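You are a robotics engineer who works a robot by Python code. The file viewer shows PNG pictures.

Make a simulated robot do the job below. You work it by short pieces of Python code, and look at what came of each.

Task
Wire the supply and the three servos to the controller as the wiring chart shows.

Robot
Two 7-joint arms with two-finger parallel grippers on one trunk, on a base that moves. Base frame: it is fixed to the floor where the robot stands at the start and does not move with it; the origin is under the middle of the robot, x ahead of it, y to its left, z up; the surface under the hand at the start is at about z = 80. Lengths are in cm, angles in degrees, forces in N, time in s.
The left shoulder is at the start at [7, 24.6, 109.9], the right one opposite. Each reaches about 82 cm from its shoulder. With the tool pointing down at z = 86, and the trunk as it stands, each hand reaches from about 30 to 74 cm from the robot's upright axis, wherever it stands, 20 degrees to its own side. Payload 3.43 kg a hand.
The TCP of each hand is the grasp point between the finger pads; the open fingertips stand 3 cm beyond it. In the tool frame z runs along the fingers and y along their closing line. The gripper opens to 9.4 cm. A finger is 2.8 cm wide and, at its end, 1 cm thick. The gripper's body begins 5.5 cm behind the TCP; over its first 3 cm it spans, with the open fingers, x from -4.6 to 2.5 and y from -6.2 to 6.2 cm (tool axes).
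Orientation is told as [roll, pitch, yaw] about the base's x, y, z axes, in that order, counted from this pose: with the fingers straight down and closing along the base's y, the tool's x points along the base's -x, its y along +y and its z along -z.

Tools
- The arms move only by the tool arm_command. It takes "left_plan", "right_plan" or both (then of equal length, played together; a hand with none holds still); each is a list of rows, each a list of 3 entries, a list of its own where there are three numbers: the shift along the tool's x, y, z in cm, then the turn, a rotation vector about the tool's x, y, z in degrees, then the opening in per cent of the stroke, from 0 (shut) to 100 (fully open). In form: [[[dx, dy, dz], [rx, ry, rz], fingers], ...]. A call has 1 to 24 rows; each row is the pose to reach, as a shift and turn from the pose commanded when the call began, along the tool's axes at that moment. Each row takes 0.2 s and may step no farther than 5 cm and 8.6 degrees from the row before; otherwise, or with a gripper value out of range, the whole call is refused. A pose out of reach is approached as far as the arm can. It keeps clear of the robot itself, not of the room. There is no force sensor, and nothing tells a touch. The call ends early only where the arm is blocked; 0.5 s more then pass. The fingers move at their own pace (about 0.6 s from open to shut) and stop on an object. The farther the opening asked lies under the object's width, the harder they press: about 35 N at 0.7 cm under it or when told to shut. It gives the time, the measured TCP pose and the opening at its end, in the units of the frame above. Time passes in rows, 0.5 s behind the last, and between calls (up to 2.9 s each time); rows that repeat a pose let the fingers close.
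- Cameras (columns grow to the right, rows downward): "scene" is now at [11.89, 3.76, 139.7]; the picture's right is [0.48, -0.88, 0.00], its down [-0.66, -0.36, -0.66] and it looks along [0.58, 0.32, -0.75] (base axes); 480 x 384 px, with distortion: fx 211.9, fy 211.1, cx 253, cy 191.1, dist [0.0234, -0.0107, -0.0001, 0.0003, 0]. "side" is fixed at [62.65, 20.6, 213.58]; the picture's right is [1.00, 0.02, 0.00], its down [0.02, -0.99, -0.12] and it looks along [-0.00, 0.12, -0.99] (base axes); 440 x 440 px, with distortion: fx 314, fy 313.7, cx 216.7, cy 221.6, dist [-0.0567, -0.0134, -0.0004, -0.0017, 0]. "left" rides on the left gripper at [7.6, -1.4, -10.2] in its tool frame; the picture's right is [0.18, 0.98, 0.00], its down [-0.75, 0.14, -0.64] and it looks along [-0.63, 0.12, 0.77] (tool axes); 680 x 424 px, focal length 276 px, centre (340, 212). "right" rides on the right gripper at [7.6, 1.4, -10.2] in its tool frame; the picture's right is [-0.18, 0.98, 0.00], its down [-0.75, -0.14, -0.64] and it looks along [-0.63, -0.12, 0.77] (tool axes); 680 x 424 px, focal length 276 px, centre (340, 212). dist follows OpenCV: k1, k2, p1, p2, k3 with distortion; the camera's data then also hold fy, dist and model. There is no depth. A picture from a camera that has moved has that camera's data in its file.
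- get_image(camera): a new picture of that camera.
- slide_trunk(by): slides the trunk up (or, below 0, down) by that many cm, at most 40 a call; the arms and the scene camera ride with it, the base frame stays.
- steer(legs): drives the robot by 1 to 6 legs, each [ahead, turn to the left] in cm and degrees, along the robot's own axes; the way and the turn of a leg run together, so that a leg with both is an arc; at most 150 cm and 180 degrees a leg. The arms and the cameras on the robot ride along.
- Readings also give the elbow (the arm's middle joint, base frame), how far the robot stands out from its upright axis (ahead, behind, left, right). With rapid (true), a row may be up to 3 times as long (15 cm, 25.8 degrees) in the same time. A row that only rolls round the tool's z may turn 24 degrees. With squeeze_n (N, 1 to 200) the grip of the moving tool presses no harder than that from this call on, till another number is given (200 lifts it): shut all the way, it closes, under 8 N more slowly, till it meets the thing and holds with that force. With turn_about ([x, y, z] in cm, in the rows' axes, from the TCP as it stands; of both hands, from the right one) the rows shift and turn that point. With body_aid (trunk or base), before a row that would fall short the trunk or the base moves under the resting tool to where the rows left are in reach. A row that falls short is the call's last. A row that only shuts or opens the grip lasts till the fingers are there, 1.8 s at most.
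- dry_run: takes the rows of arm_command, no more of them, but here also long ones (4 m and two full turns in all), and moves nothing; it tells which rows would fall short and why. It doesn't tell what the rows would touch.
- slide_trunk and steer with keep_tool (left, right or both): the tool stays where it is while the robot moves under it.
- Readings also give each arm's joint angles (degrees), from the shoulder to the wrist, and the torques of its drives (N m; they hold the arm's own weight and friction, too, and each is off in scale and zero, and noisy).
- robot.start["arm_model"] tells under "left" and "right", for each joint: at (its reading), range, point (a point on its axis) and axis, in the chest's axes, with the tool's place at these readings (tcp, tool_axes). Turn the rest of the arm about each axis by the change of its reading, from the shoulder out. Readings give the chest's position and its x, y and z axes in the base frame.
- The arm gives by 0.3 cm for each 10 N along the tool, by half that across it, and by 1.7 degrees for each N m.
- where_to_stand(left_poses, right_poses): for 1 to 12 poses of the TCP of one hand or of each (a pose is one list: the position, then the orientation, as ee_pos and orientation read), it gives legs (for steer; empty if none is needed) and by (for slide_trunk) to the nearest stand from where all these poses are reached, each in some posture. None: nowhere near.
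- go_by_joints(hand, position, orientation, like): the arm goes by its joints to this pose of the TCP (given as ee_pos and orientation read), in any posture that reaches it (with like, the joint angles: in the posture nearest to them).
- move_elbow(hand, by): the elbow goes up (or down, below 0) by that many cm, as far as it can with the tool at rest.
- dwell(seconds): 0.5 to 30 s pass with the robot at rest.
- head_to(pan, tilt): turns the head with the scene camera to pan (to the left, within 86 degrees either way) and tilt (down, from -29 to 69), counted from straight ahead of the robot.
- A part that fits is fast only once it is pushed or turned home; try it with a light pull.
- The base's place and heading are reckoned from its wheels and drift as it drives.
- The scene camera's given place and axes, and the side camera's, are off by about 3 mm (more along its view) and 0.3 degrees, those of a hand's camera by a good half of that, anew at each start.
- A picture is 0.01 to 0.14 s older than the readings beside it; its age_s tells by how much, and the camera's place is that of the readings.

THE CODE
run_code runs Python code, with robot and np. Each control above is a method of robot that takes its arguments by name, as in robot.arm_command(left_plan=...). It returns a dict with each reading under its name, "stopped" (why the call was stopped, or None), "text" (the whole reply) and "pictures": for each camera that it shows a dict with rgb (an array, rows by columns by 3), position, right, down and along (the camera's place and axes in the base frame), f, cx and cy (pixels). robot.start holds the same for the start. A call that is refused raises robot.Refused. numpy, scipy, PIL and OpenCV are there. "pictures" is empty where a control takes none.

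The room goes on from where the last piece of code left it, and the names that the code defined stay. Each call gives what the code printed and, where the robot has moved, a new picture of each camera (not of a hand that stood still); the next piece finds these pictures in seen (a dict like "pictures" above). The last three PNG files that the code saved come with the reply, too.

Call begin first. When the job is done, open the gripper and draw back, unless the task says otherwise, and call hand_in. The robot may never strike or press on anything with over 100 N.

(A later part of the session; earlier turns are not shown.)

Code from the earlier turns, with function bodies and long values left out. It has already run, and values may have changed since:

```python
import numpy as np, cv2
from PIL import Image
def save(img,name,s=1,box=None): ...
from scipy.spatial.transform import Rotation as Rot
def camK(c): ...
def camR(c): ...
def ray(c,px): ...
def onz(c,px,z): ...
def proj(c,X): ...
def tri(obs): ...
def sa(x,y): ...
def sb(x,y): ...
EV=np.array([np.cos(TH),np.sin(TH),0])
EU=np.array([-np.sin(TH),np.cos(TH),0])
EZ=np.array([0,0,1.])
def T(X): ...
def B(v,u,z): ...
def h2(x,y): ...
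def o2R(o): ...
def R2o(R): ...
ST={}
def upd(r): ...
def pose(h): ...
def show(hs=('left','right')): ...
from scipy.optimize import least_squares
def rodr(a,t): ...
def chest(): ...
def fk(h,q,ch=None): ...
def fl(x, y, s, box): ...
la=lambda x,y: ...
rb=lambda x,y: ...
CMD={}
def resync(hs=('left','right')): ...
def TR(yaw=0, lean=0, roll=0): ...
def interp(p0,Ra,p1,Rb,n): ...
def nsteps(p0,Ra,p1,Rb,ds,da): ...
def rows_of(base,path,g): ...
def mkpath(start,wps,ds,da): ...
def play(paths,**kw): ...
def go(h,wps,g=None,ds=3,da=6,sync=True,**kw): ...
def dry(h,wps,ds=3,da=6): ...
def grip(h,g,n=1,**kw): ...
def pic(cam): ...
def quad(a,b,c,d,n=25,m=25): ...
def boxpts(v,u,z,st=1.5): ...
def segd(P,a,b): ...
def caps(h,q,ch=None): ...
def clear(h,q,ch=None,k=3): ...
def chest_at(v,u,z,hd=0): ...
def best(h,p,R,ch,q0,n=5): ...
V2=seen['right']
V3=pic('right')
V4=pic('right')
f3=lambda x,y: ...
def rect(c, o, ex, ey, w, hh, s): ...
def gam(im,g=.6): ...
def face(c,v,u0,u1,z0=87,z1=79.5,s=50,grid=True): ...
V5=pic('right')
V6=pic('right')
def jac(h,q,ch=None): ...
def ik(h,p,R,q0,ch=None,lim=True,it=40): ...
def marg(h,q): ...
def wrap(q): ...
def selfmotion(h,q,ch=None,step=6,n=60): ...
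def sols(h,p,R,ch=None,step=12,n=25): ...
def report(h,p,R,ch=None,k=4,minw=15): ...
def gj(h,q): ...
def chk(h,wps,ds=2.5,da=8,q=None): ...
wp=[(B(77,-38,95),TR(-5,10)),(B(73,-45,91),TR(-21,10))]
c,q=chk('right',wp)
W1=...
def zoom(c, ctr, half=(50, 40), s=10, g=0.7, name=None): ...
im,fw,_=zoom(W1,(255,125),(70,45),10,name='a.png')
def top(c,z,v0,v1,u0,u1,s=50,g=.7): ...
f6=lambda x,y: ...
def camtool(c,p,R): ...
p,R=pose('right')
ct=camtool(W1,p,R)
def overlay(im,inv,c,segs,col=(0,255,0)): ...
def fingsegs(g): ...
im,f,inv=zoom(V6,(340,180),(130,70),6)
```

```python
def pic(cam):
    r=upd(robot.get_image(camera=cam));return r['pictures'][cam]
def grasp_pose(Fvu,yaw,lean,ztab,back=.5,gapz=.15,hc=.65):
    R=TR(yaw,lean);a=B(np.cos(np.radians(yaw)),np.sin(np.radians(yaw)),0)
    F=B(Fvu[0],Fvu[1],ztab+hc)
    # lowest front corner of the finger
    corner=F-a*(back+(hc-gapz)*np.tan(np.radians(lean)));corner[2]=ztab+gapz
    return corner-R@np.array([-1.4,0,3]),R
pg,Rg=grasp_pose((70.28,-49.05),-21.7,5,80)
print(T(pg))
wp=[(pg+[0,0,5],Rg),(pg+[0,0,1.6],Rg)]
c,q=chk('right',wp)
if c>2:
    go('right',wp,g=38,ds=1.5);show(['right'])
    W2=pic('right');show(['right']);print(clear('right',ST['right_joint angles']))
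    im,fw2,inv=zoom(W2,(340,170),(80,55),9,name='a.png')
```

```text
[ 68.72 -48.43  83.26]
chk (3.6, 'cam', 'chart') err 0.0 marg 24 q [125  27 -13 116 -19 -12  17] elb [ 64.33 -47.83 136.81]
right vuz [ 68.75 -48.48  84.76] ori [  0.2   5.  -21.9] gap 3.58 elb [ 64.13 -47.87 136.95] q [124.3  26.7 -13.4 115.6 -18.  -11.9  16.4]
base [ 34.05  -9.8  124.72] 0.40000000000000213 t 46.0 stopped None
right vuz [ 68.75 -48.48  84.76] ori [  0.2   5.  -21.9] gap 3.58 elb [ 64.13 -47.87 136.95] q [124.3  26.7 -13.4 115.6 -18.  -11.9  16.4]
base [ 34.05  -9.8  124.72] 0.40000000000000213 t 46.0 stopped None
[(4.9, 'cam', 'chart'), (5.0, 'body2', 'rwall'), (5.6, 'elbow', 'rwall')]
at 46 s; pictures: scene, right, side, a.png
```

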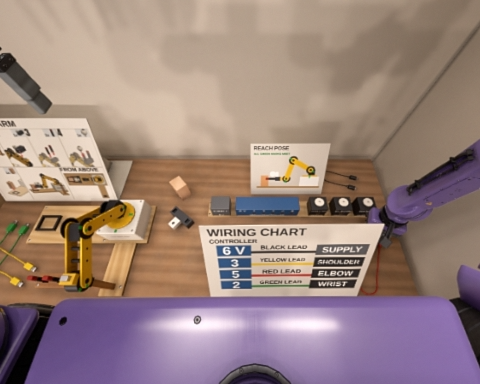

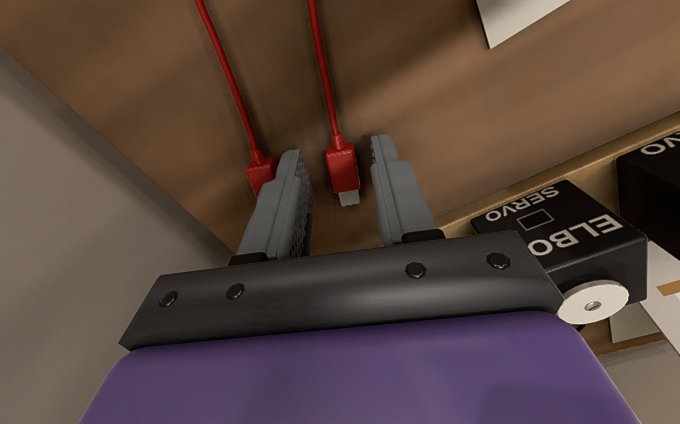

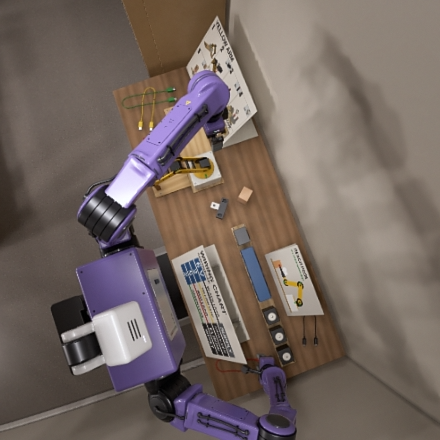

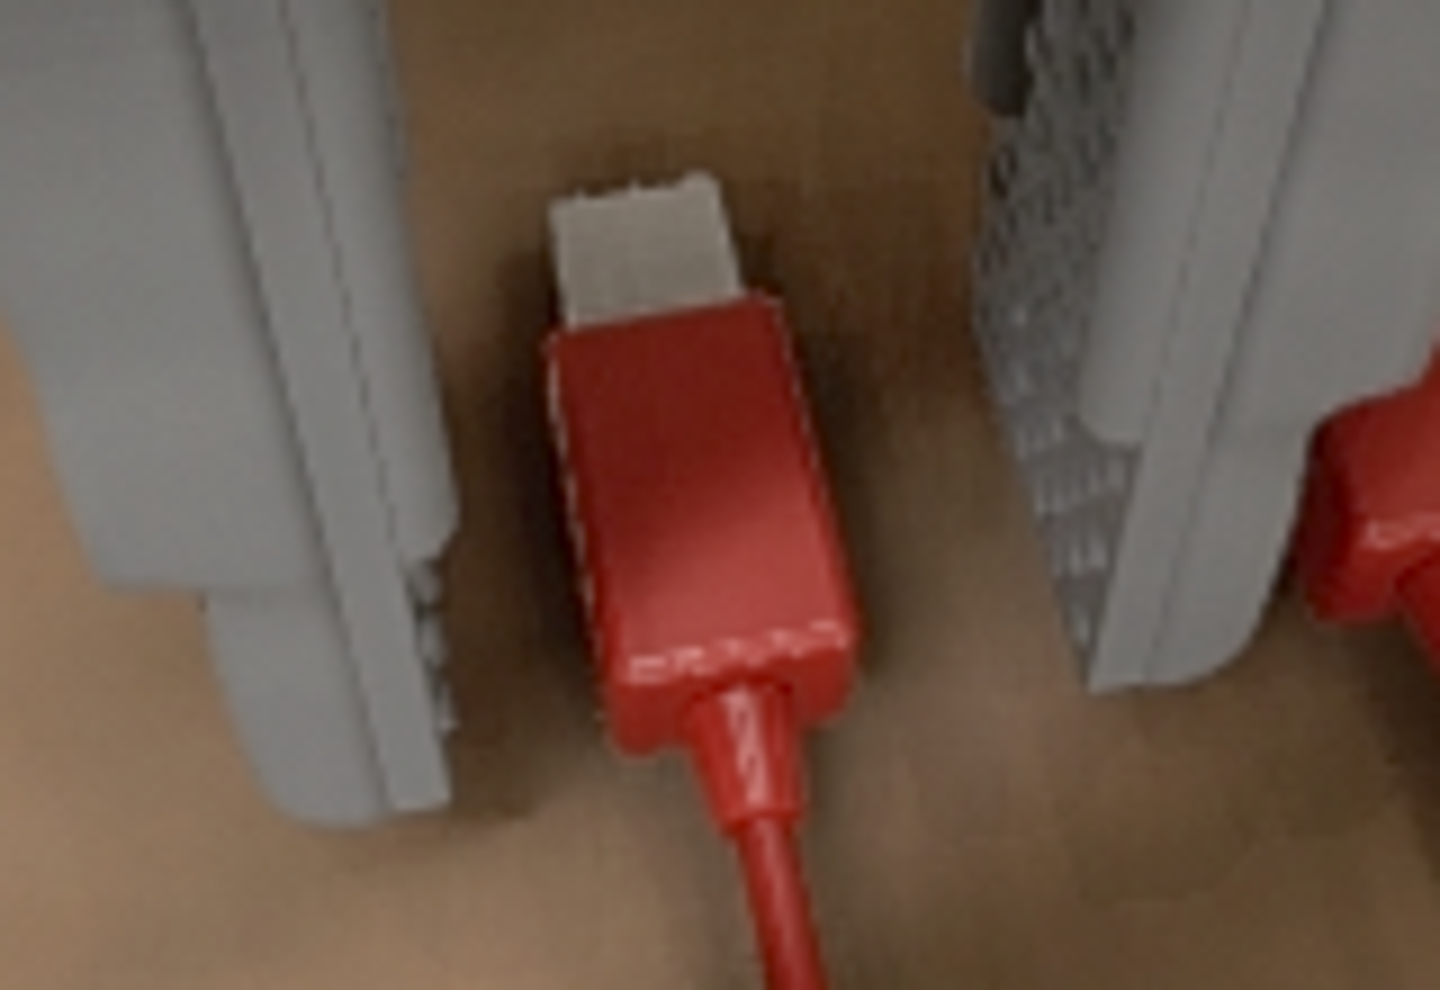

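```python
for n,a,b in [('top FL',(549,338),(363,353)),('top FR',(778,294),(543,320)),('top RR',(860,628),(640,660)),('top RL',(612,678),(452,690)),('tip TL',(549,205),(332,210)),('tip TR',(716,174),(468,193))]:
    X,e=tri([(W2,fw2(*a)),(W1,fw(*b))]);print(n,T(X),np.round(e,2),T(onz(W2,fw2(*a),81.2 if n[:3]=='top' else 80.95)))
def rel(h,d,n=2,R=None,**kw):
    p,Rc=CMD[h];d=B(*d)
    return play({h:interp(p,Rc,p+d,Rc if R is None else R,n)},**kw)
def lag(h):
    p,R=pose(h);return T(p-CMD[h][0]),Rot.from_matrix(TR().T@R@CMD[h][1].T@TR()).as_rotvec(degrees=True)
for dz in (-1,-.3,-.2,-.2,-.2):
    rel('right',(0,0,dz));print(T(CMD['right'][0]),T(pose('right')[0]),lag('right'),np.array(ST['right_joint torques']))
    if lag('right')[0][2]>.25:break
```

```text
top FL [ 70.56 -48.45  80.88] [0.01 0.01] [ 70.39 -48.36  81.2 ]
top FR [ 70.06 -49.93  80.79] [0.05 0.05] [ 69.87 -49.84  81.2 ]
top RR [ 67.69 -48.99  80.81] [0.08 0.08] [ 67.59 -48.96  81.2 ]
top RL [ 68.24 -47.55  80.87] [0. 0.] [ 68.12 -47.49  81.2 ]
tip TL [ 71.66 -49.05  80.59] [0.01 0.01] [ 71.45 -48.96  80.95]
tip TR [ 71.2  -50.13  80.66] [0.07 0.07] [ 71.06 -50.1   80.95]
[ 68.72 -48.43  83.86] [ 68.74 -48.43  83.79] (array([ 0.01,  0.  , -0.07]), array([-0.13,  0.06,  0.21])) [12.23 -3.67  0.53  0.99  0.04  0.09 -0.22]
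[ 68.72 -48.43  83.56] [ 68.83 -48.54  83.5 ] (array([ 0.11, -0.11, -0.06]), array([-0.09, -0.04,  0.21])) [11.84 -2.79  1.1   0.64  0.22 -0.07 -0.1 ]
[ 68.72 -48.43  83.36] [ 68.75 -48.52  83.19] (array([ 0.02, -0.09, -0.17]), array([-0.09, -0.04,  0.21])) [11.78 -2.73  0.73  0.83  0.16  0.08 -0.23]
[ 68.72 -48.43  83.16] [ 68.8  -48.48  83.1 ] (array([ 0.08, -0.05, -0.06]), array([-0.06, -0.13,  0.21])) [10.97 -3.57  1.02  1.06  0.23  0.08 -0.18]
[ 68.72 -48.43  82.96] [ 68.8  -48.47  83.1 ] (array([ 0.08, -0.04,  0.14]), array([ 0.07, -0.19,  0.2 ])) [10.01 -3.35  2.01  1.31  0.19  0.17 -0.2 ]
at 49 s; pictures: scene, right, side
```

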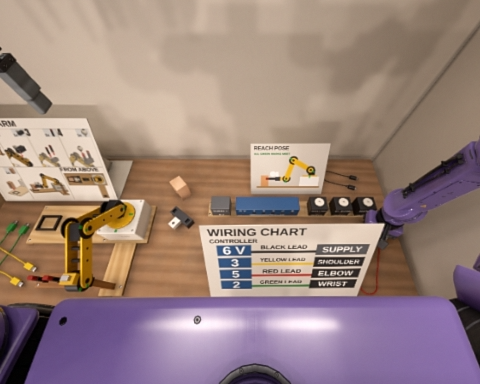

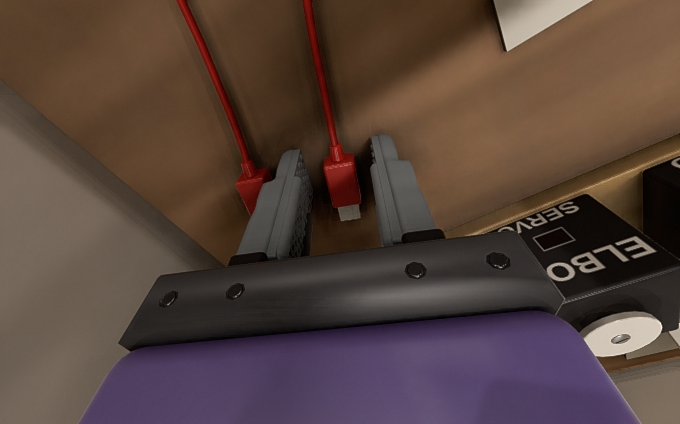

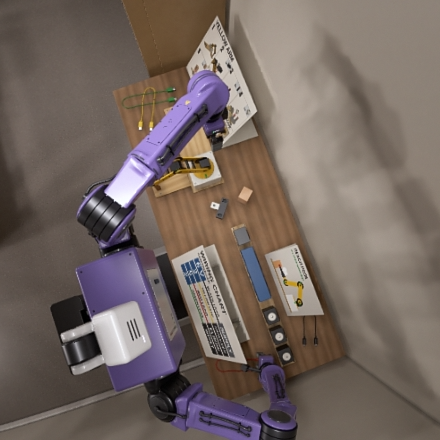

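```python
rel('right',(0,0,.6))
pg,Rg=grasp_pose((70.13,-49.1),-21,5,80,back=.5,gapz=.17)
go('right',[(pg+[0,0,.4],Rg),(pg,Rg)],sync=False,ds=1);print(lag('right'))
W3=pic('right')
grip('right',22,1);grip('right',0,3);show(['right']);print(lag('right'))
W4=pic('right');PG4=pose('right')
im,fw4,inv=zoom(W4,(340,185),(60,50),10,name='a.png')
```

```text
(array([ 0.09, -0.08, -0.03]), array([-0.06, -0.13,  0.31]))
right vuz [ 68.55 -48.6   83.05] ori [  0.1   4.9 -21.3] gap 1.5 elb [ 65.   -48.1  135.39] q [120.7  27.1 -12.1 113.6 -18.4 -10.4  15.6]
base [ 34.05  -9.8  124.79] 0.40000000000000213 t 52.6 stopped None
(array([-0.01, -0.1 , -0.23]), array([-0.06, -0.13,  0.31]))
at 53 s; pictures: scene, right, side, a.png
```

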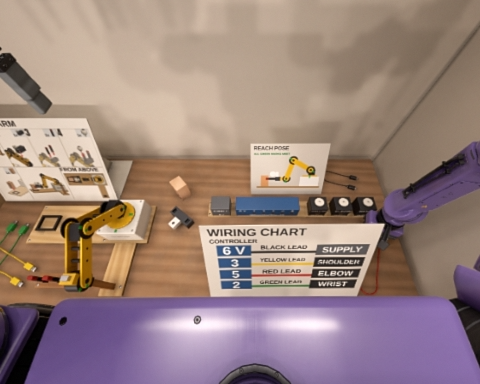

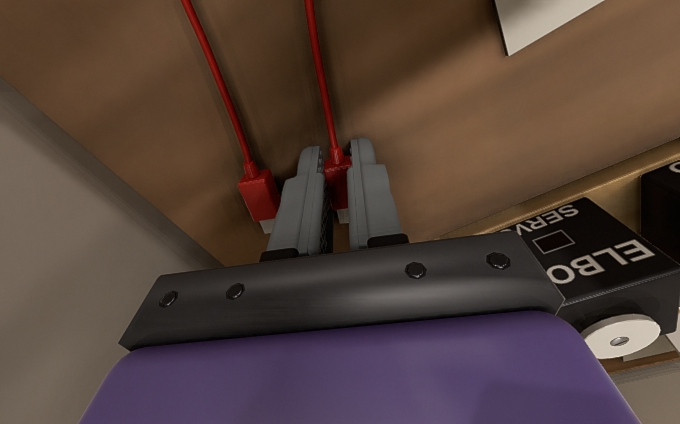

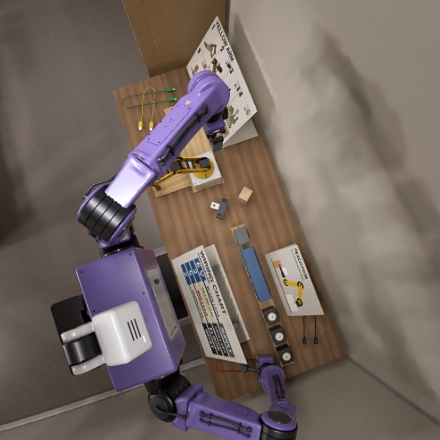

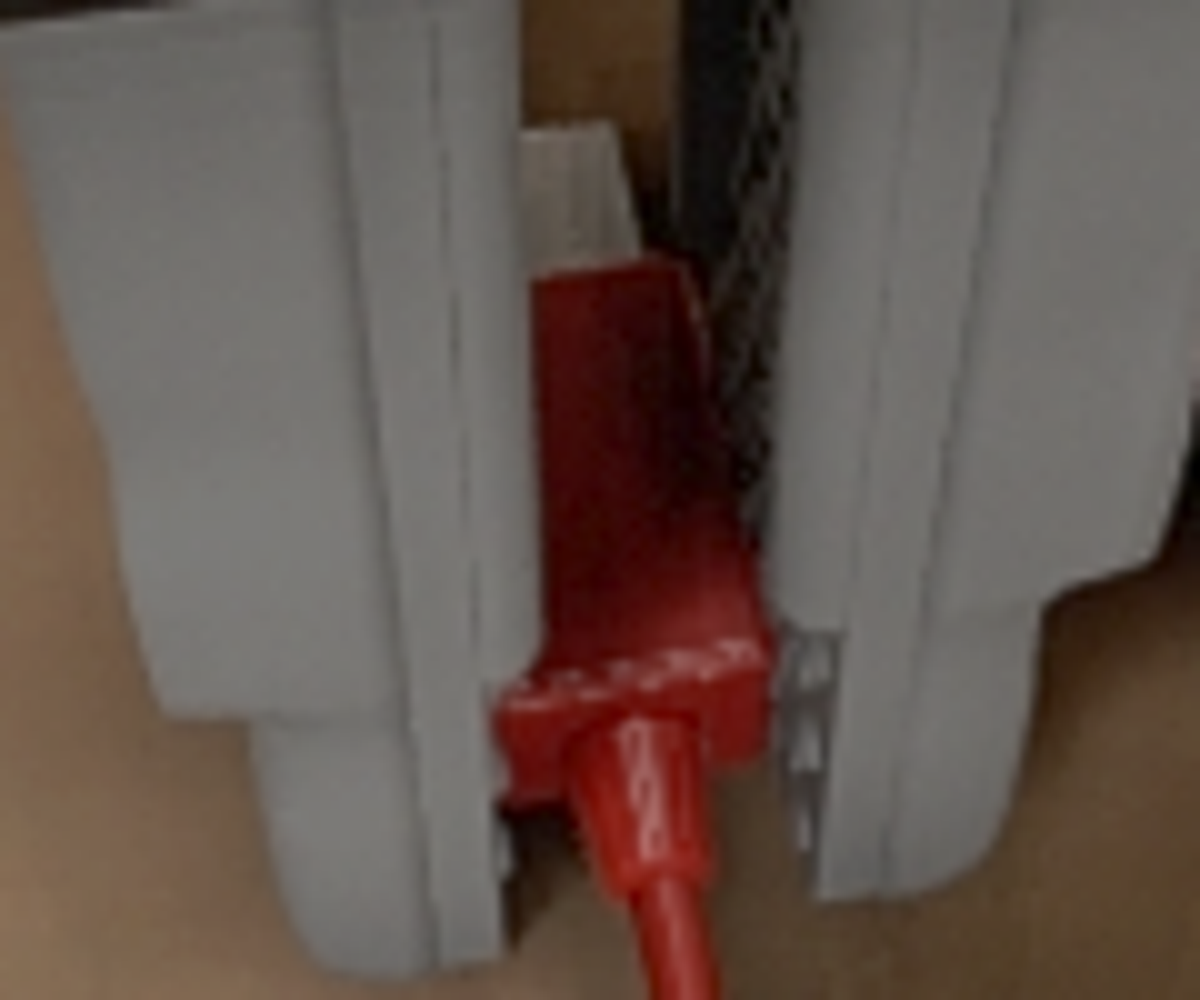

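```python
ct4=camtool(W4,*PG4);print(ct4['position'],camR(ct4).round(4).tolist())
s0=robot.start
CT={}
for h in('left','right'):
    CT[h]=camtool(s0['pictures'][h],np.array(s0[h+'_ee_pos']),o2R(s0[h+'_orientation']));CT[h].pop('rgb');print(h,CT[h]['position'],camR(CT[h]).round(4).tolist())
def camat(h,p,R,rgb=None):
    d=dict(CT[h]);d['position']=p+R@d['position']
    for k in('right','down','along'):d[k]=R@CT[h][k]
    d['rgb']=rgb;return d
def boxsegs(o,ax,x,y,z):
    c=[o+ax[0]*a+ax[1]*b+ax[2]*d for a in x for b in y for d in z]
    return [(c[i],c[j]) for i in range(8) for j in range(i+1,8) if bin(i^j).count('1')==1]
def plugsegs(F,ax):
    return boxsegs(F,ax,(-2.4,0),(-.8,.8),(-.6,.6))+boxsegs(F,ax,(0,1.2),(-.6,.6),(-.35,.35))
def plug_axes(lean): # rows: forward, left, up in the tool frame
    return (TR(0,lean).T@np.array([EV,EU,EZ]).T).T
pc,Rc=CMD['right'];cc=camat('right',pc,Rc,W4['rgb'])
for n,px,z in [('tipTR',(612,124),80.95),('bodyFR',(682,258),81.2),('bodyRR',(772,645),81.2),('bodyRL',(497,700),81.2),('botRR',(765,755),80),('botRL',(510,806),80)]:
    X=onz(cc,fw4(*px),z);print(n,plug_axes(5)@(Rc.T@(X-pc)))
```

```text
[  7.61   1.64 -10.39] [[-0.1832, 0.9831, -0.0001], [-0.7544, -0.1407, -0.641], [-0.6303, -0.1173, 0.7675]]
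left [  7.55  -1.47 -10.18] [[0.1847, 0.9828, -0.0009], [-0.7535, 0.141, -0.6422], [-0.631, 0.1193, 0.7665]]
right [  7.66   1.43 -10.33] [[-0.1854, 0.9826, 0.0002], [-0.7545, -0.1422, -0.6407], [-0.6296, -0.119, 0.7678]]
tipTR [ 3.15 -0.69 -2.33]
bodyFR [ 1.94 -0.87 -2.08]
bodyRR [-0.54 -0.84 -2.08]
bodyRL [-0.6   0.62 -2.08]
botRR [-0.63 -0.86 -3.28]
botRL [-0.67  0.58 -3.28]
at 53 s; pictures: none, as the robot has not moved
```

```python
def tcp_from_cam(h,c):
    R=camR(c).T@camR(CT[h]);U,_,Vt=np.linalg.svd(R);R=U@Vt
    return c['position']-R@CT[h]['position'],R
for i in range(6):
    r=rel('right',(0,0,.6),n=1);c=pic('right');p,R=tcp_from_cam('right',c)
    pf=fk('right',ST['right_joint angles'])[0]
    print(T(CMD['right'][0]),'read',lag('right')[0],'cam',T(p-CMD['right'][0]),Rot.from_matrix(R@CMD['right'][1].T).as_rotvec(degrees=True),'fk',T(pf-CMD['right'][0]),ST['chest position'],list(r['pictures']))
W5=c
im,fw5,inv=zoom(W5,(340,185),(60,50),10,name='a.png')
```

```text
[ 68.57 -48.5   83.88] read [ 0.03 -0.09 -0.25] cam [-0.05  0.09 -0.41] [ 0.21 -0.08 -0.2 ] fk [-0.01  0.01 -0.12] [35.8, 3.25, 124.79] []
[ 68.57 -48.5   84.48] read [-0.1  -0.02 -0.14] cam [ 0.02  0.13 -0.24] [ 0.12 -0.13 -0.13] fk [ 0.1   0.01 -0.04] [35.79, 3.25, 124.79] []
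[ 68.57 -48.5   85.08] read [-0.01  0.02 -0.18] cam [ 0.04  0.02 -0.28] [ 0.19 -0.1  -0.14] fk [ 0.05  0.02 -0.05] [35.78, 3.25, 124.79] []
[ 68.57 -48.5   85.68] read [ 0.19 -0.03 -0.22] cam [ 0.08 -0.   -0.25] [ 0.16 -0.15 -0.16] fk [ 0.14 -0.01  0.02] [35.78, 3.25, 124.79] []
[ 68.57 -48.5   86.28] read [-0.01 -0.09 -0.1 ] cam [ 0.06 -0.04 -0.12] [ 0.09 -0.18 -0.16] fk [0.11 0.01 0.05] [35.78, 3.25, 124.79] []
[ 68.57 -48.5   86.88] read [ 0.06  0.04 -0.13] cam [ 0.13  0.02 -0.27] [ 0.08 -0.11 -0.17] fk [ 0.08  0.   -0.06] [35.79, 3.25, 124.79] []
at 56 s; pictures: scene, right, side, a.png
```

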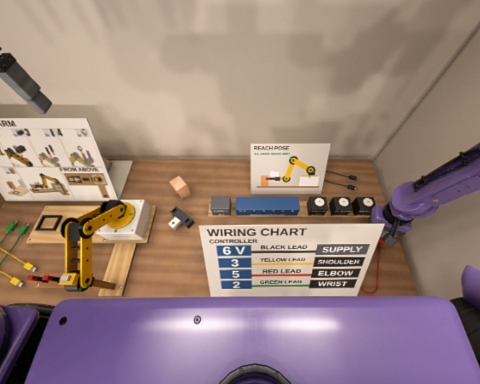

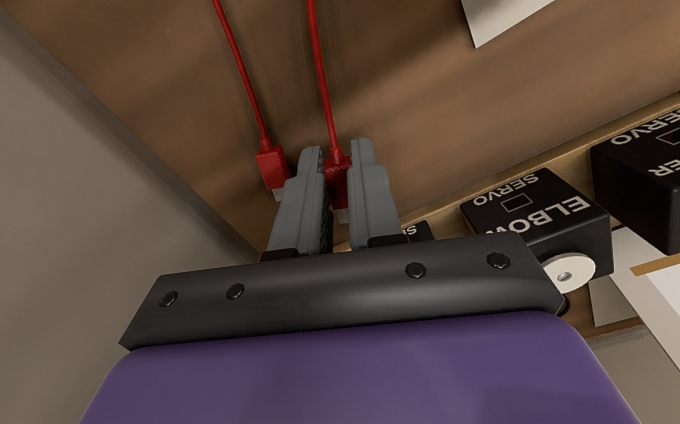

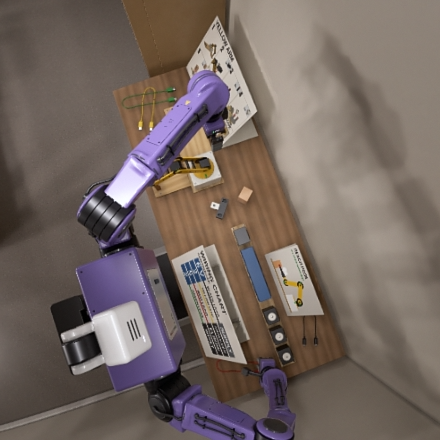

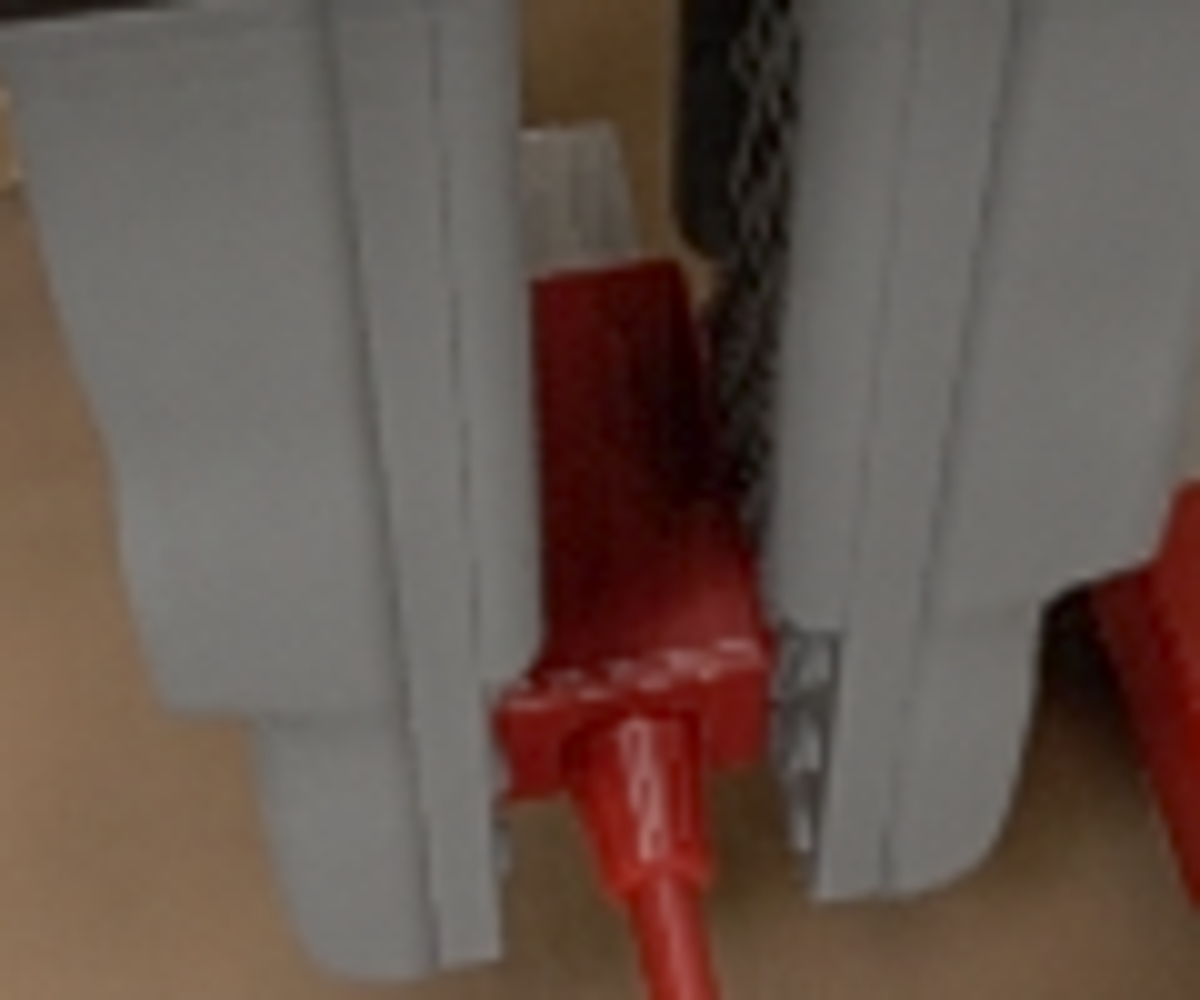

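```python
wp=[(B(71.5,-44,87.5),TR(-10,5)),(B(72.3,-39,87),TR(0,5))]
c,q=chk('right',wp)
if c>2:
    go('right',wp,sync=False,ds=1.5,da=4);X1=pic('right');show(['right']);print(lag('right'))
wp=[(B(72.3,-30,86.5),TR(0,5))]
c,q=chk('right',wp)
if c>2:
    go('right',wp,sync=False,ds=1.5,da=4);X2=pic('right');show(['right']);print(lag('right'))
save(X1['rgb'][::-1,::-1],'a.png',2)
```

```text
chk (3.2, 'cam', 'chart') err 0.0 marg 26 q [125  11  -3 117 -20 -15  16] elb [ 66.57 -40.06 138.66]
right vuz [ 72.47 -39.12  86.87] ori [ 0.2  5.1 -0.3] gap 1.5 elb [ 66.69 -40.41 138.42] q [125.   11.5  -2.7 117.  -18.7 -15.5  15.8]
base [ 34.05  -9.8  124.79] 0.40000000000000213 t 58.5 stopped None
(array([ 0.17, -0.12, -0.13]), array([-0.2 ,  0.1 ,  0.32]))
chk (3.9, 'cam', 'chart') err 0.0 marg 21 q [123  -2   6 117 -13 -14  25] elb [ 67.42 -32.82 138.24]
right vuz [ 72.47 -29.93  86.43] ori [ 0.   5.  -0.4] gap 1.5 elb [ 67.21 -32.76 138.31] q [123.3  -2.1   6.1 116.5 -11.9 -14.3  24.6]
base [ 34.05  -9.8  124.79] 0.40000000000000213 t 60.4 stopped None
(array([ 0.17,  0.07, -0.07]), array([ 0. , -0. ,  0.4]))
at 60 s; pictures: scene, right, side, a.png
```

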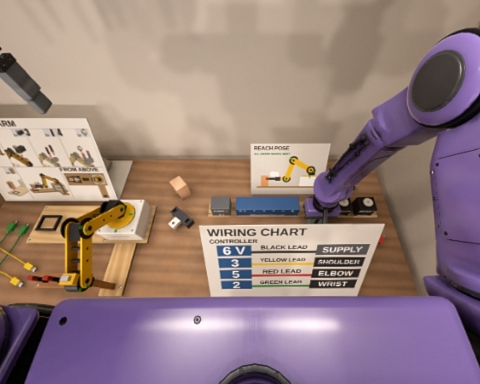

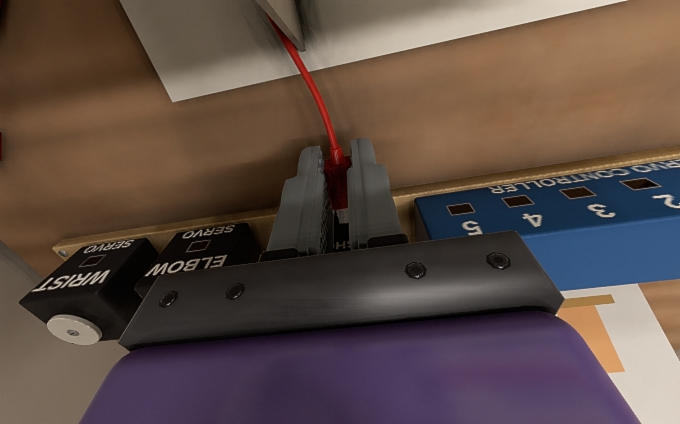

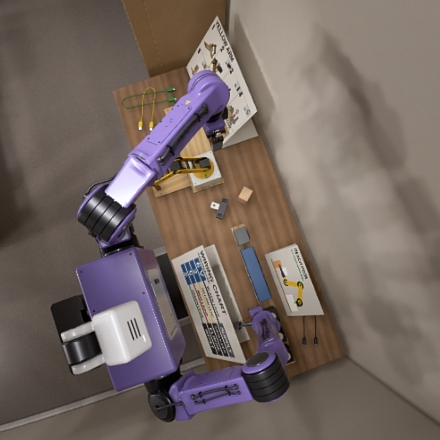

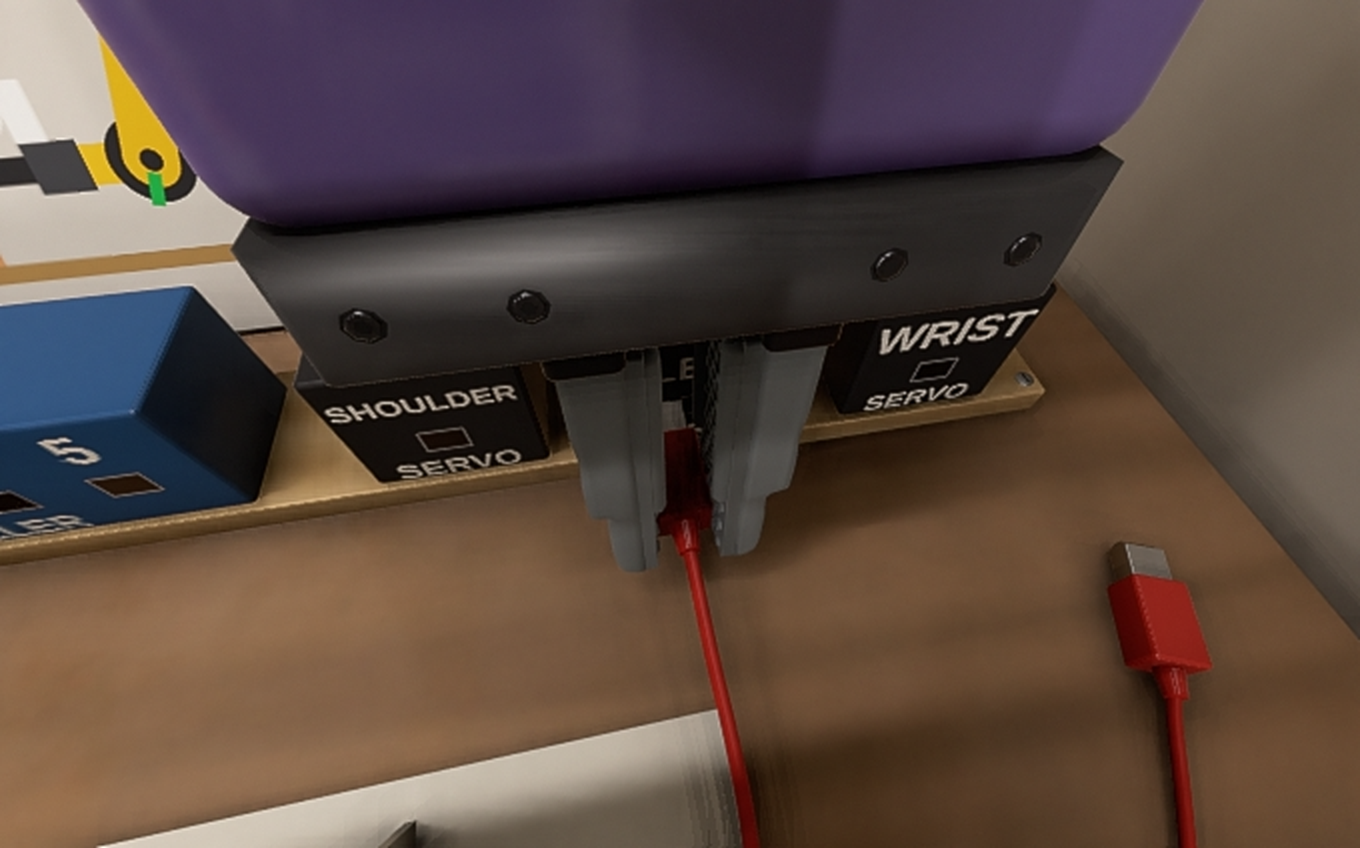

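```python
SOCK={'sup':1.7,'6V':-5.9,'1':-10.1,'2':-13.4,'3':-16.8,'4':-20.15,'5':-23.5,'sh':-31.7,'el':-39.0,'wr':-46.3}
FACE=dict(v=76.5,z=83.1,k=0.)
SS=40
def templ(rnd):
    xs=(np.arange(int(2.0*SS))+.5)/SS-1.0;ys=(np.arange(int(1.5*SS))+.5)/SS-.75
    X,Y=np.meshgrid(xs,ys)
    d=np.hypot(X,Y)-.36 if rnd else np.maximum(np.abs(X)-.69,np.abs(Y)-.47)
    return (np.exp(-(d/.07)**2)-.3*(d<-.08)).astype(np.float32)
def detect(c,name,sr=.7):
    u=SOCK[name];v=FACE['v']+FACE['k']*(u+22);z=FACE['z']
    t=templ(name in('sup','6V'));w=2.0+2*sr;hh=1.5+2*sr
    o=B(v,u+w/2,z+hh/2)
    if ((o-c['position'])@c['along'])<3:return None
    pp=proj(c,[B(v,u+.8,z),B(v,u-.8,z)])
    if pp[:,0].min()<2 or pp[:,0].max()>678 or pp[:,1].min()<5 or pp[:,1].max()>420:return None
    im=rect(c,o,-EU,-EZ,w,hh,SS).astype(np.float32);g=im[...,0]*.6+im[...,1]*.4
    m=cv2.matchTemplate(g,t,cv2.TM_CCOEFF_NORMED);j,i=np.unravel_index(m.argmax(),m.shape)
    if not(0<i<m.shape[1]-1 and 0<j<m.shape[0]-1):return None
    di=.5*(m[j,i-1]-m[j,i+1])/(m[j,i-1]-2*m[j,i]+m[j,i+1]);dj=.5*(m[j-1,i]-m[j+1,i])/(m[j-1,i]-2*m[j,i]+m[j+1,i])
    X=o-EU*((i+di)/SS+1.0)-EZ*((j+dj)/SS+.75)
    return proj(c,X)[0],float(m[j,i]),T(X)
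VIEWS=dict(V2=V2,V3=V3,V4=V4,V5=V5,V6=V6,W1=W1,W2=W2,W5=W5,X1=X1,X2=X2)
DET=[]
for vn,c in VIEWS.items():
    s=vn
    for n in SOCK:
        d=detect(c,n)
        if d and d[1]>.45: s+=f' | {n} {d[1]:.2f} {d[2][1]:.2f} {d[2][2]:.2f}';DET.append((vn,n,d[0],d[1]))
    print(s)
```

```text
V2 | sup 0.81 1.65 83.21 | 6V 0.76 -5.94 83.01 | 1 0.77 -9.96 82.91 | 2 0.80 -13.30 82.83 | 3 0.73 -16.68 82.75 | 4 0.68 -20.09 82.65 | 5 0.63 -23.53 82.56
V3 | sup 0.77 1.51 83.30 | 1 0.88 -10.11 83.25 | 2 0.90 -13.41 83.23 | 3 0.90 -16.73 83.22 | 4 0.89 -20.06 83.21
V4 | 6V 0.93 -6.18 83.20 | 1 0.92 -10.20 83.18 | 2 0.74 -13.55 83.16 | 5 0.87 -23.65 83.09
V5 | 6V 0.94 -5.98 83.12 | 1 0.93 -9.97 83.10 | 3 0.70 -16.59 83.06 | 4 0.91 -19.92 83.05 | 5 0.90 -23.27 83.03
V6 | 3 0.89 -16.49 83.11 | 4 0.90 -19.78 83.09 | sh 0.88 -32.28 82.98
W1 | sh 0.70 -32.19 82.76
W2
W5
X1 | 5 0.88 -23.24 82.96
X2 | 2 0.91 -13.22 83.08 | 3 0.90 -16.52 83.05 | 4 0.90 -19.84 83.02 | 5 0.90 -23.18 82.98
at 60 s; pictures: none, as the robot has not moved
```

```python
SOCK.update(sh=-32.2,el=-39.7,wr=-47.2)
DET=[]
for vn,c in VIEWS.items():
    s=vn
    for n in SOCK:
        d=detect(c,n,.9)
        if d and d[1]>.6: s+=f' | {n} {d[1]:.2f} {d[2][1]:.2f} {d[2][2]:.2f}';DET.append((vn,n,d[0],d[1]))
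    print(s)
def shifted(c,dp,dr):
    d=dict(c);Rm=Rot.from_rotvec(dr,degrees=True).as_matrix();d['position']=c['position']+dp
    for k in('right','down','along'):d[k]=Rm@c[k]
    return d
def bundle(DET,VIEWS):
    vs=sorted({d[0] for d in DET});ns=[n for n in SOCK if any(d[1]==n for d in DET)]
    def un(x): return x[:3],dict(zip(ns,x[3:3+len(ns)])),x[3+len(ns):].reshape(-1,6)
    def f(x):
        (v,z,k),us,pc=un(x);e=[pc[:,:3].ravel()/.08,pc[:,3:].ravel()/.12]
        cs={vn:shifted(VIEWS[vn],pc[i,:3],pc[i,3:]) for i,vn in enumerate(vs)}
        for vn,n,px,sc in DET: e.append((proj(cs[vn],B(v+k*(us[n]+22),us[n],z))[0]-px)/(.25 if sc>.8 else .6))
        return np.concatenate(e)
    s=least_squares(f,np.concatenate([[76.5,83.1,0],[SOCK[n] for n in ns],np.zeros(6*len(vs))]))
    (v,z,k),us,pc=un(s.x);cov=np.linalg.inv(s.jac.T@s.jac)
    print('v,z,k',v,z,k,'sd',np.sqrt(np.diag(cov))[:3],{n:round(u,2) for n,u in us.items()});print(np.abs(s.fun[6*len(vs):]).max());print(pc)
    return v,z,k,us
v_,z_,k_,us_=bundle(DET,VIEWS)
```

```text
V2 | sup 0.81 1.65 83.21 | 6V 0.76 -5.94 83.01 | 1 0.77 -9.96 82.91 | 2 0.80 -13.30 82.83 | 3 0.73 -16.68 82.75 | 4 0.68 -20.09 82.65 | 5 0.63 -23.53 82.56
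V3 | sup 0.77 1.51 83.30 | 1 0.88 -10.11 83.25 | 2 0.90 -13.41 83.23 | 3 0.90 -16.73 83.22 | 4 0.89 -20.06 83.21 | sh 0.83 -32.71 83.14
V4 | 6V 0.93 -6.18 83.20 | 1 0.92 -10.20 83.18 | 2 0.74 -13.55 83.16 | 5 0.87 -23.65 83.09 | sh 0.83 -33.08 83.02
V5 | 6V 0.94 -5.98 83.12 | 1 0.93 -9.97 83.10 | 3 0.70 -16.59 83.06 | 4 0.91 -19.92 83.05 | 5 0.90 -23.27 83.03
V6 | 3 0.89 -16.49 83.11 | 4 0.90 -19.78 83.09 | sh 0.88 -32.28 82.98
W1 | sh 0.70 -32.19 82.76
W2 | el 0.85 -40.57 82.88
W5 | el 0.89 -40.55 82.98
X1 | 5 0.88 -23.24 82.96 | sh 0.87 -32.41 82.91
X2 | 2 0.91 -13.22 83.08 | 3 0.90 -16.52 83.05 | 4 0.90 -19.84 83.02 | 5 0.90 -23.18 82.98
v,z,k 76.3636352387413 83.21293521534116 0.006296603180341785 sd [0.04 0.05 0.  ] {'sup': np.float64(1.58), '6V': np.float64(-6.09), '1': np.float64(-10.07), '2': np.float64(-13.36), '3': np.float64(-16.67), '4': np.float64(-19.96), '5': np.float64(-23.27), 'sh': np.float64(-32.37), 'el': np.float64(-40.64)}
0.38775931279838005
[[ 0.04 -0.03  0.   -0.05 -0.04  0.07]
 [-0.02  0.02 -0.09  0.09  0.08 -0.01]
 [ 0.02  0.07 -0.07  0.1   0.05  0.07]
 [ 0.01 -0.02  0.01  0.03  0.01 -0.07]
 [-0.01 -0.11  0.04 -0.04 -0.   -0.02]
 [-0.02  0.01  0.    0.01  0.01  0.01]
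 [ 0.03  0.03  0.04  0.03 -0.03  0.  ]
 [-0.01 -0.02 -0.02 -0.02  0.01 -0.01]
 [-0.06  0.07  0.07  0.11  0.03  0.02]
 [ 0.02 -0.    0.01 -0.01 -0.02  0.01]]
at 60 s; pictures: none, as the robot has not moved
```

```python
FACE.update(v=v_,z=z_,k=k_);SOCK.update({n:float(u) for n,u in us_.items()});SOCK['wr']=-48.9
print(detect(X1,'wr'),detect(X2,'wr'),detect(X2,'el'),detect(V6,'wr'))
im,fx1,inv=zoom(X1,(100,118),(45,45),12,name='a.png')
im,fv6,inv=zoom(V6,(68,130),(45,45),12,name='b.png')
```

```text
(array([212.51, 238.45]), 0.8987503051757812, array([ 76.19, -48.88,  83.25])) (array([ 92.13, 260.27]), 0.866917073726654, array([ 76.19, -48.92,  83.17])) (array([198.1 , 245.37]), 0.8556972742080688, array([ 76.25, -40.64,  83.17])) (array([116.3 , 238.56]), 0.8938851952552795, array([ 76.19, -48.67,  83.24]))
at 60 s; pictures: a.png, b.png
```

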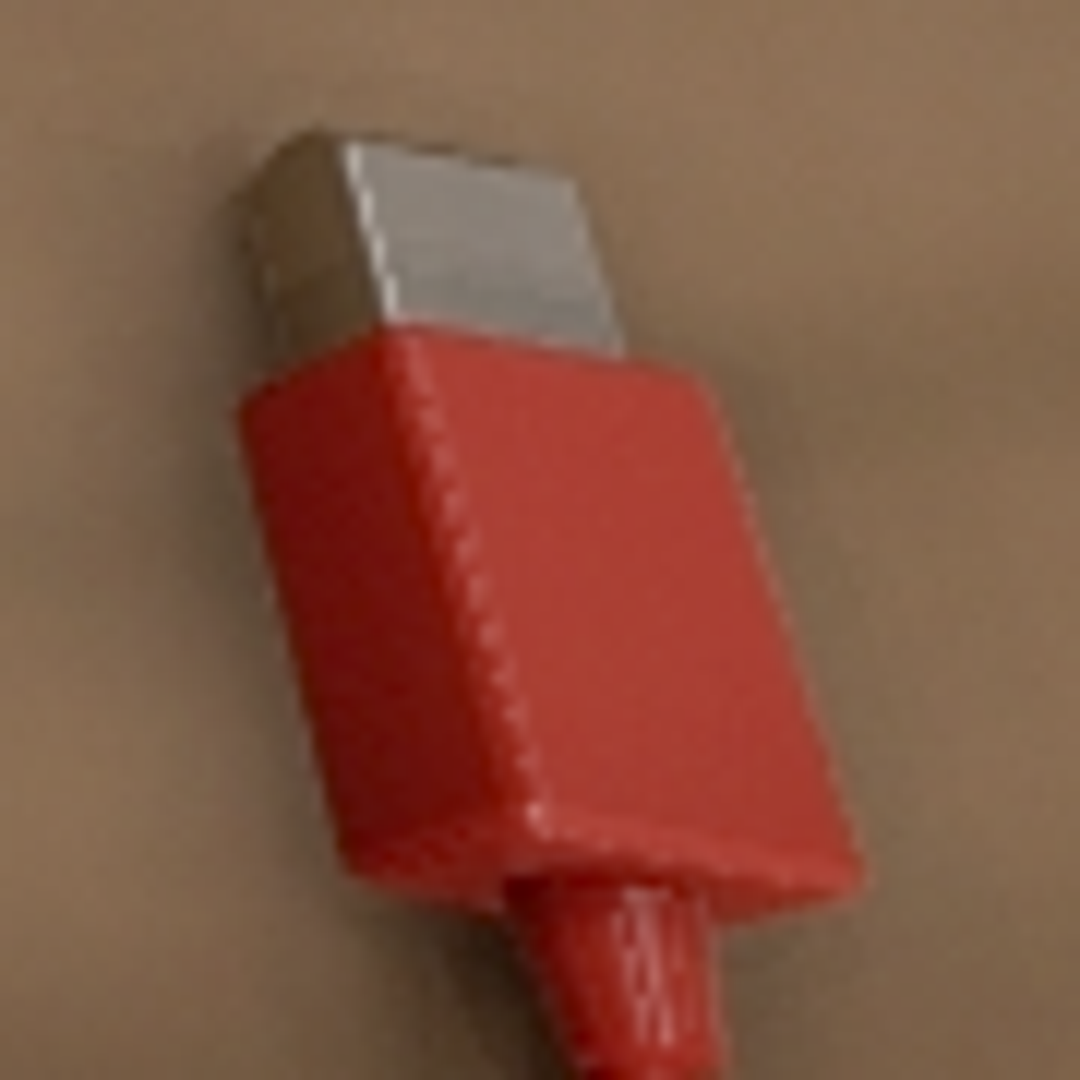

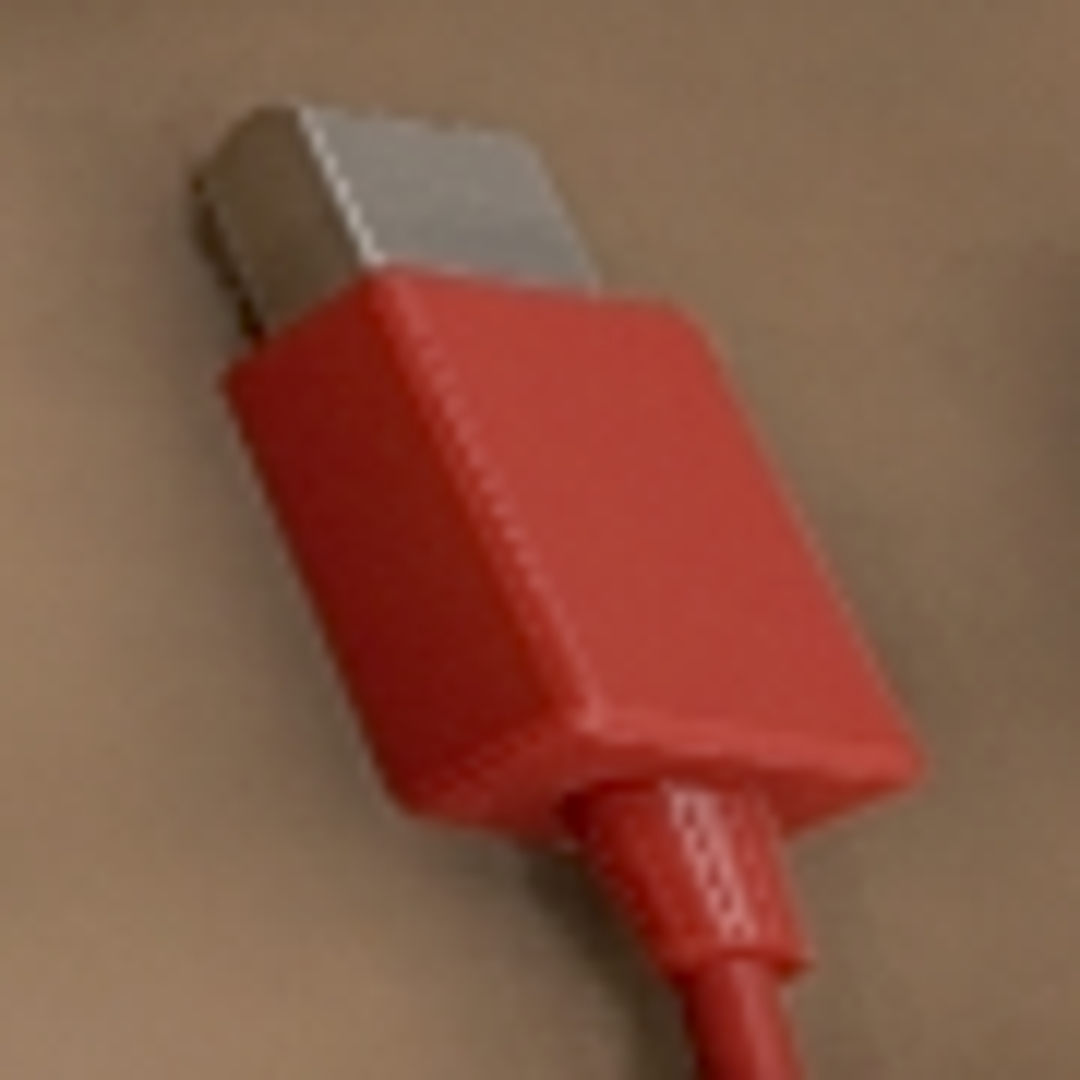

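```python
SOCK['wr']=-48.88
obsB=[(X1,fx1,dict(tFL=(390,322),tFR=(708,378),tRR=(870,878),tRL=(530,812),bRL=(340,872),bFL=(235,408),mTL=(345,138),mTR=(572,178),mBL=(235,205),cab=(655,1075))),
      (V6,fv6,dict(tFL=(372,265),tFR=(695,312),tRR=(928,766),tRL=(585,712),bRL=(395,808),bFL=(218,378),mTL=(298,104),mTR=(528,140),mBL=(198,180),cab=(738,962)))]
def pm(n,d):
    Lb,Wd,H,Lm,Wm,Hm,Lc=d
    return np.array(dict(tFL=(0,Wd/2,H),tFR=(0,-Wd/2,H),tRR=(-Lb,-Wd/2,H),tRL=(-Lb,Wd/2,H),bRL=(-Lb,Wd/2,0),bFL=(0,Wd/2,0),mTL=(Lm,Wm/2,H/2+Hm/2),mTR=(Lm,-Wm/2,H/2+Hm/2),mBL=(Lm,Wm/2,H/2-Hm/2),cab=(-Lb-Lc,0,H/2))[n])
def f(x):
    e=[]
    for i,(c,fn,pts) in enumerate(obsB):
        v,u,y=x[7+3*i:10+3*i];Rz=Rot.from_euler('z',y,degrees=True).as_matrix()
        for n,px in pts.items(): e.append(proj(c,B(*(Rz@pm(n,x[:7])+[v,u,80])))[0]-fn(*px))
    return np.concatenate(e)
s=least_squares(f,[2.4,1.6,1.2,1.2,1.2,.7,.8,68.5,-53.5,-21,70.1,-49,-21]);print(s.x,np.abs(s.fun).max())
```

```text
[  2.42   1.51   1.28   1.15   1.15   0.87   0.88  68.55 -53.51 -22.18  70.24 -48.75 -20.79] 0.4960007560213171
at 60 s; pictures: none, as the robot has not moved
```

```python
def tip_from_px(h,px,lean,up,hw=.58,hh=.4):
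    A=plug_axes(lean);o,r=ray(CT[h],px);o=A@o;r=A@r
    X=o+r*(up-o[2])/r[2]
    s=1 if h=='right' else -1
    return X+[0,s*hw,-hh]     # centre of the tip face: forward,left,up
TIP={};LEAN={}
LEAN['right']=5;TIP['right']=tip_from_px('right',fw5(612,124),5,-2.06);print(TIP)
def sockpos(n): return B(FACE['v']+FACE['k']*(SOCK[n]+22),SOCK[n],FACE['z'])
def locate(h,c,skip=(),thr=.8,verbose=True,sr=.7):
    ds={n:detect(c,n,sr) for n in SOCK if n not in skip};ds={n:d for n,d in ds.items() if d and d[1]>thr}
    def f(x):
        cc=shifted(c,x[:3],x[3:])
        return np.concatenate([x[:3]/.5,x[3:]/.15]+[(proj(cc,sockpos(n))[0]-d[0])/.25 for n,d in ds.items()])
    s=least_squares(f,np.zeros(6))
    if verbose:print('used',{n:round(d[1],2) for n,d in ds.items()},'shift',T(s.x[:3]),s.x[3:],'res',round(np.abs(s.fun[6:]).max(),2))
    return shifted(c,s.x[:3],s.x[3:])
def offset(h,name,skip=(),png='a.png',rnd=False):
    c=pic(h);cc=locate(h,c,tuple(skip)+(name,))
    p,R=tcp_from_cam(h,cc);A=(R@plug_axes(LEAN[h]).T).T
    tip=p+A.T@TIP[h];e=T(tip-sockpos(name))
    print('tip-socket (v,u,z)',e,'plug yaw,pitch,roll',np.degrees([A[0]@EU+FACE['k'],A[0][2],A[1][2]]),'lag',lag(h)[0])
    im,f,inv=zoom(c,proj(cc,tip)[0],(45,36),12,g=.55)
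    so=sockpos(name)
    if rnd:
        an=np.linspace(0,2*np.pi,17);P_=[so+.36*(EU*np.cos(a)+EZ*np.sin(a)) for a in an]
        overlay(im,inv,cc,list(zip(P_[:-1],P_[1:])),(0,255,255));overlay(im,inv,cc,[(tip,tip-A[0]),(tip-A[1]*.27,tip+A[1]*.27),(tip-A[2]*.27,tip+A[2]*.27)],(0,255,0))
    else:
        overlay(im,inv,cc,boxsegs(so,[EV,EU,EZ],(0,0),(-.69,.69),(-.47,.47)),(0,255,255))
        overlay(im,inv,cc,boxsegs(tip,A,(0,0),(-.58,.58),(-.4,.4)),(0,255,0))
    if png:Image.fromarray(im).save(png)
    return e,c
def pre(h,name,stand):
    R=TR(-np.degrees(FACE['k']),LEAN[h]);A=(R@plug_axes(LEAN[h]).T).T
    return sockpos(name)-A[0]*stand-A.T@TIP[h],R
p,R=pre('right','5',.7);R=TR(0,5);print(T(p))
c,q=chk('right',[(p,R)])
if c>2:
    go('right',[(p,R)],sync=False,ds=1.5);show(['right']);e,Y1=offset('right','5')
```

```text
{'right': array([ 2.94, -0.07, -2.46])}
[ 72.71 -23.17  85.67]
chk (4.3, 'cam', 'chart') err 0.0 marg 11 q [122 -12  12 112  -7 -16  32] elb [ 67.2  -27.71 137.08]
right vuz [ 72.75 -23.21  85.53] ori [ 0.1  5.  -0.4] gap 1.5 elb [ 67.31 -28.   136.91] q [121.2 -10.8  12.4 111.6 -10.  -16.7  34.3]
base [ 34.05  -9.8  124.78] 0.40000000000000213 t 62.0 stopped None
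used {'1': 0.92, '2': 0.92, '3': 0.92, 'sh': 0.88, 'el': 0.8} shift [-0.    0.07 -0.04] [ 0.03  0.01 -0.06] res 0.57
tip-socket (v,u,z) [-0.62  0.05 -0.19] plug yaw,pitch,roll [ 0.01 -0.07  0.23] lag [ 0.03 -0.04 -0.14]
at 62 s; pictures: scene, right, side, a.png
```

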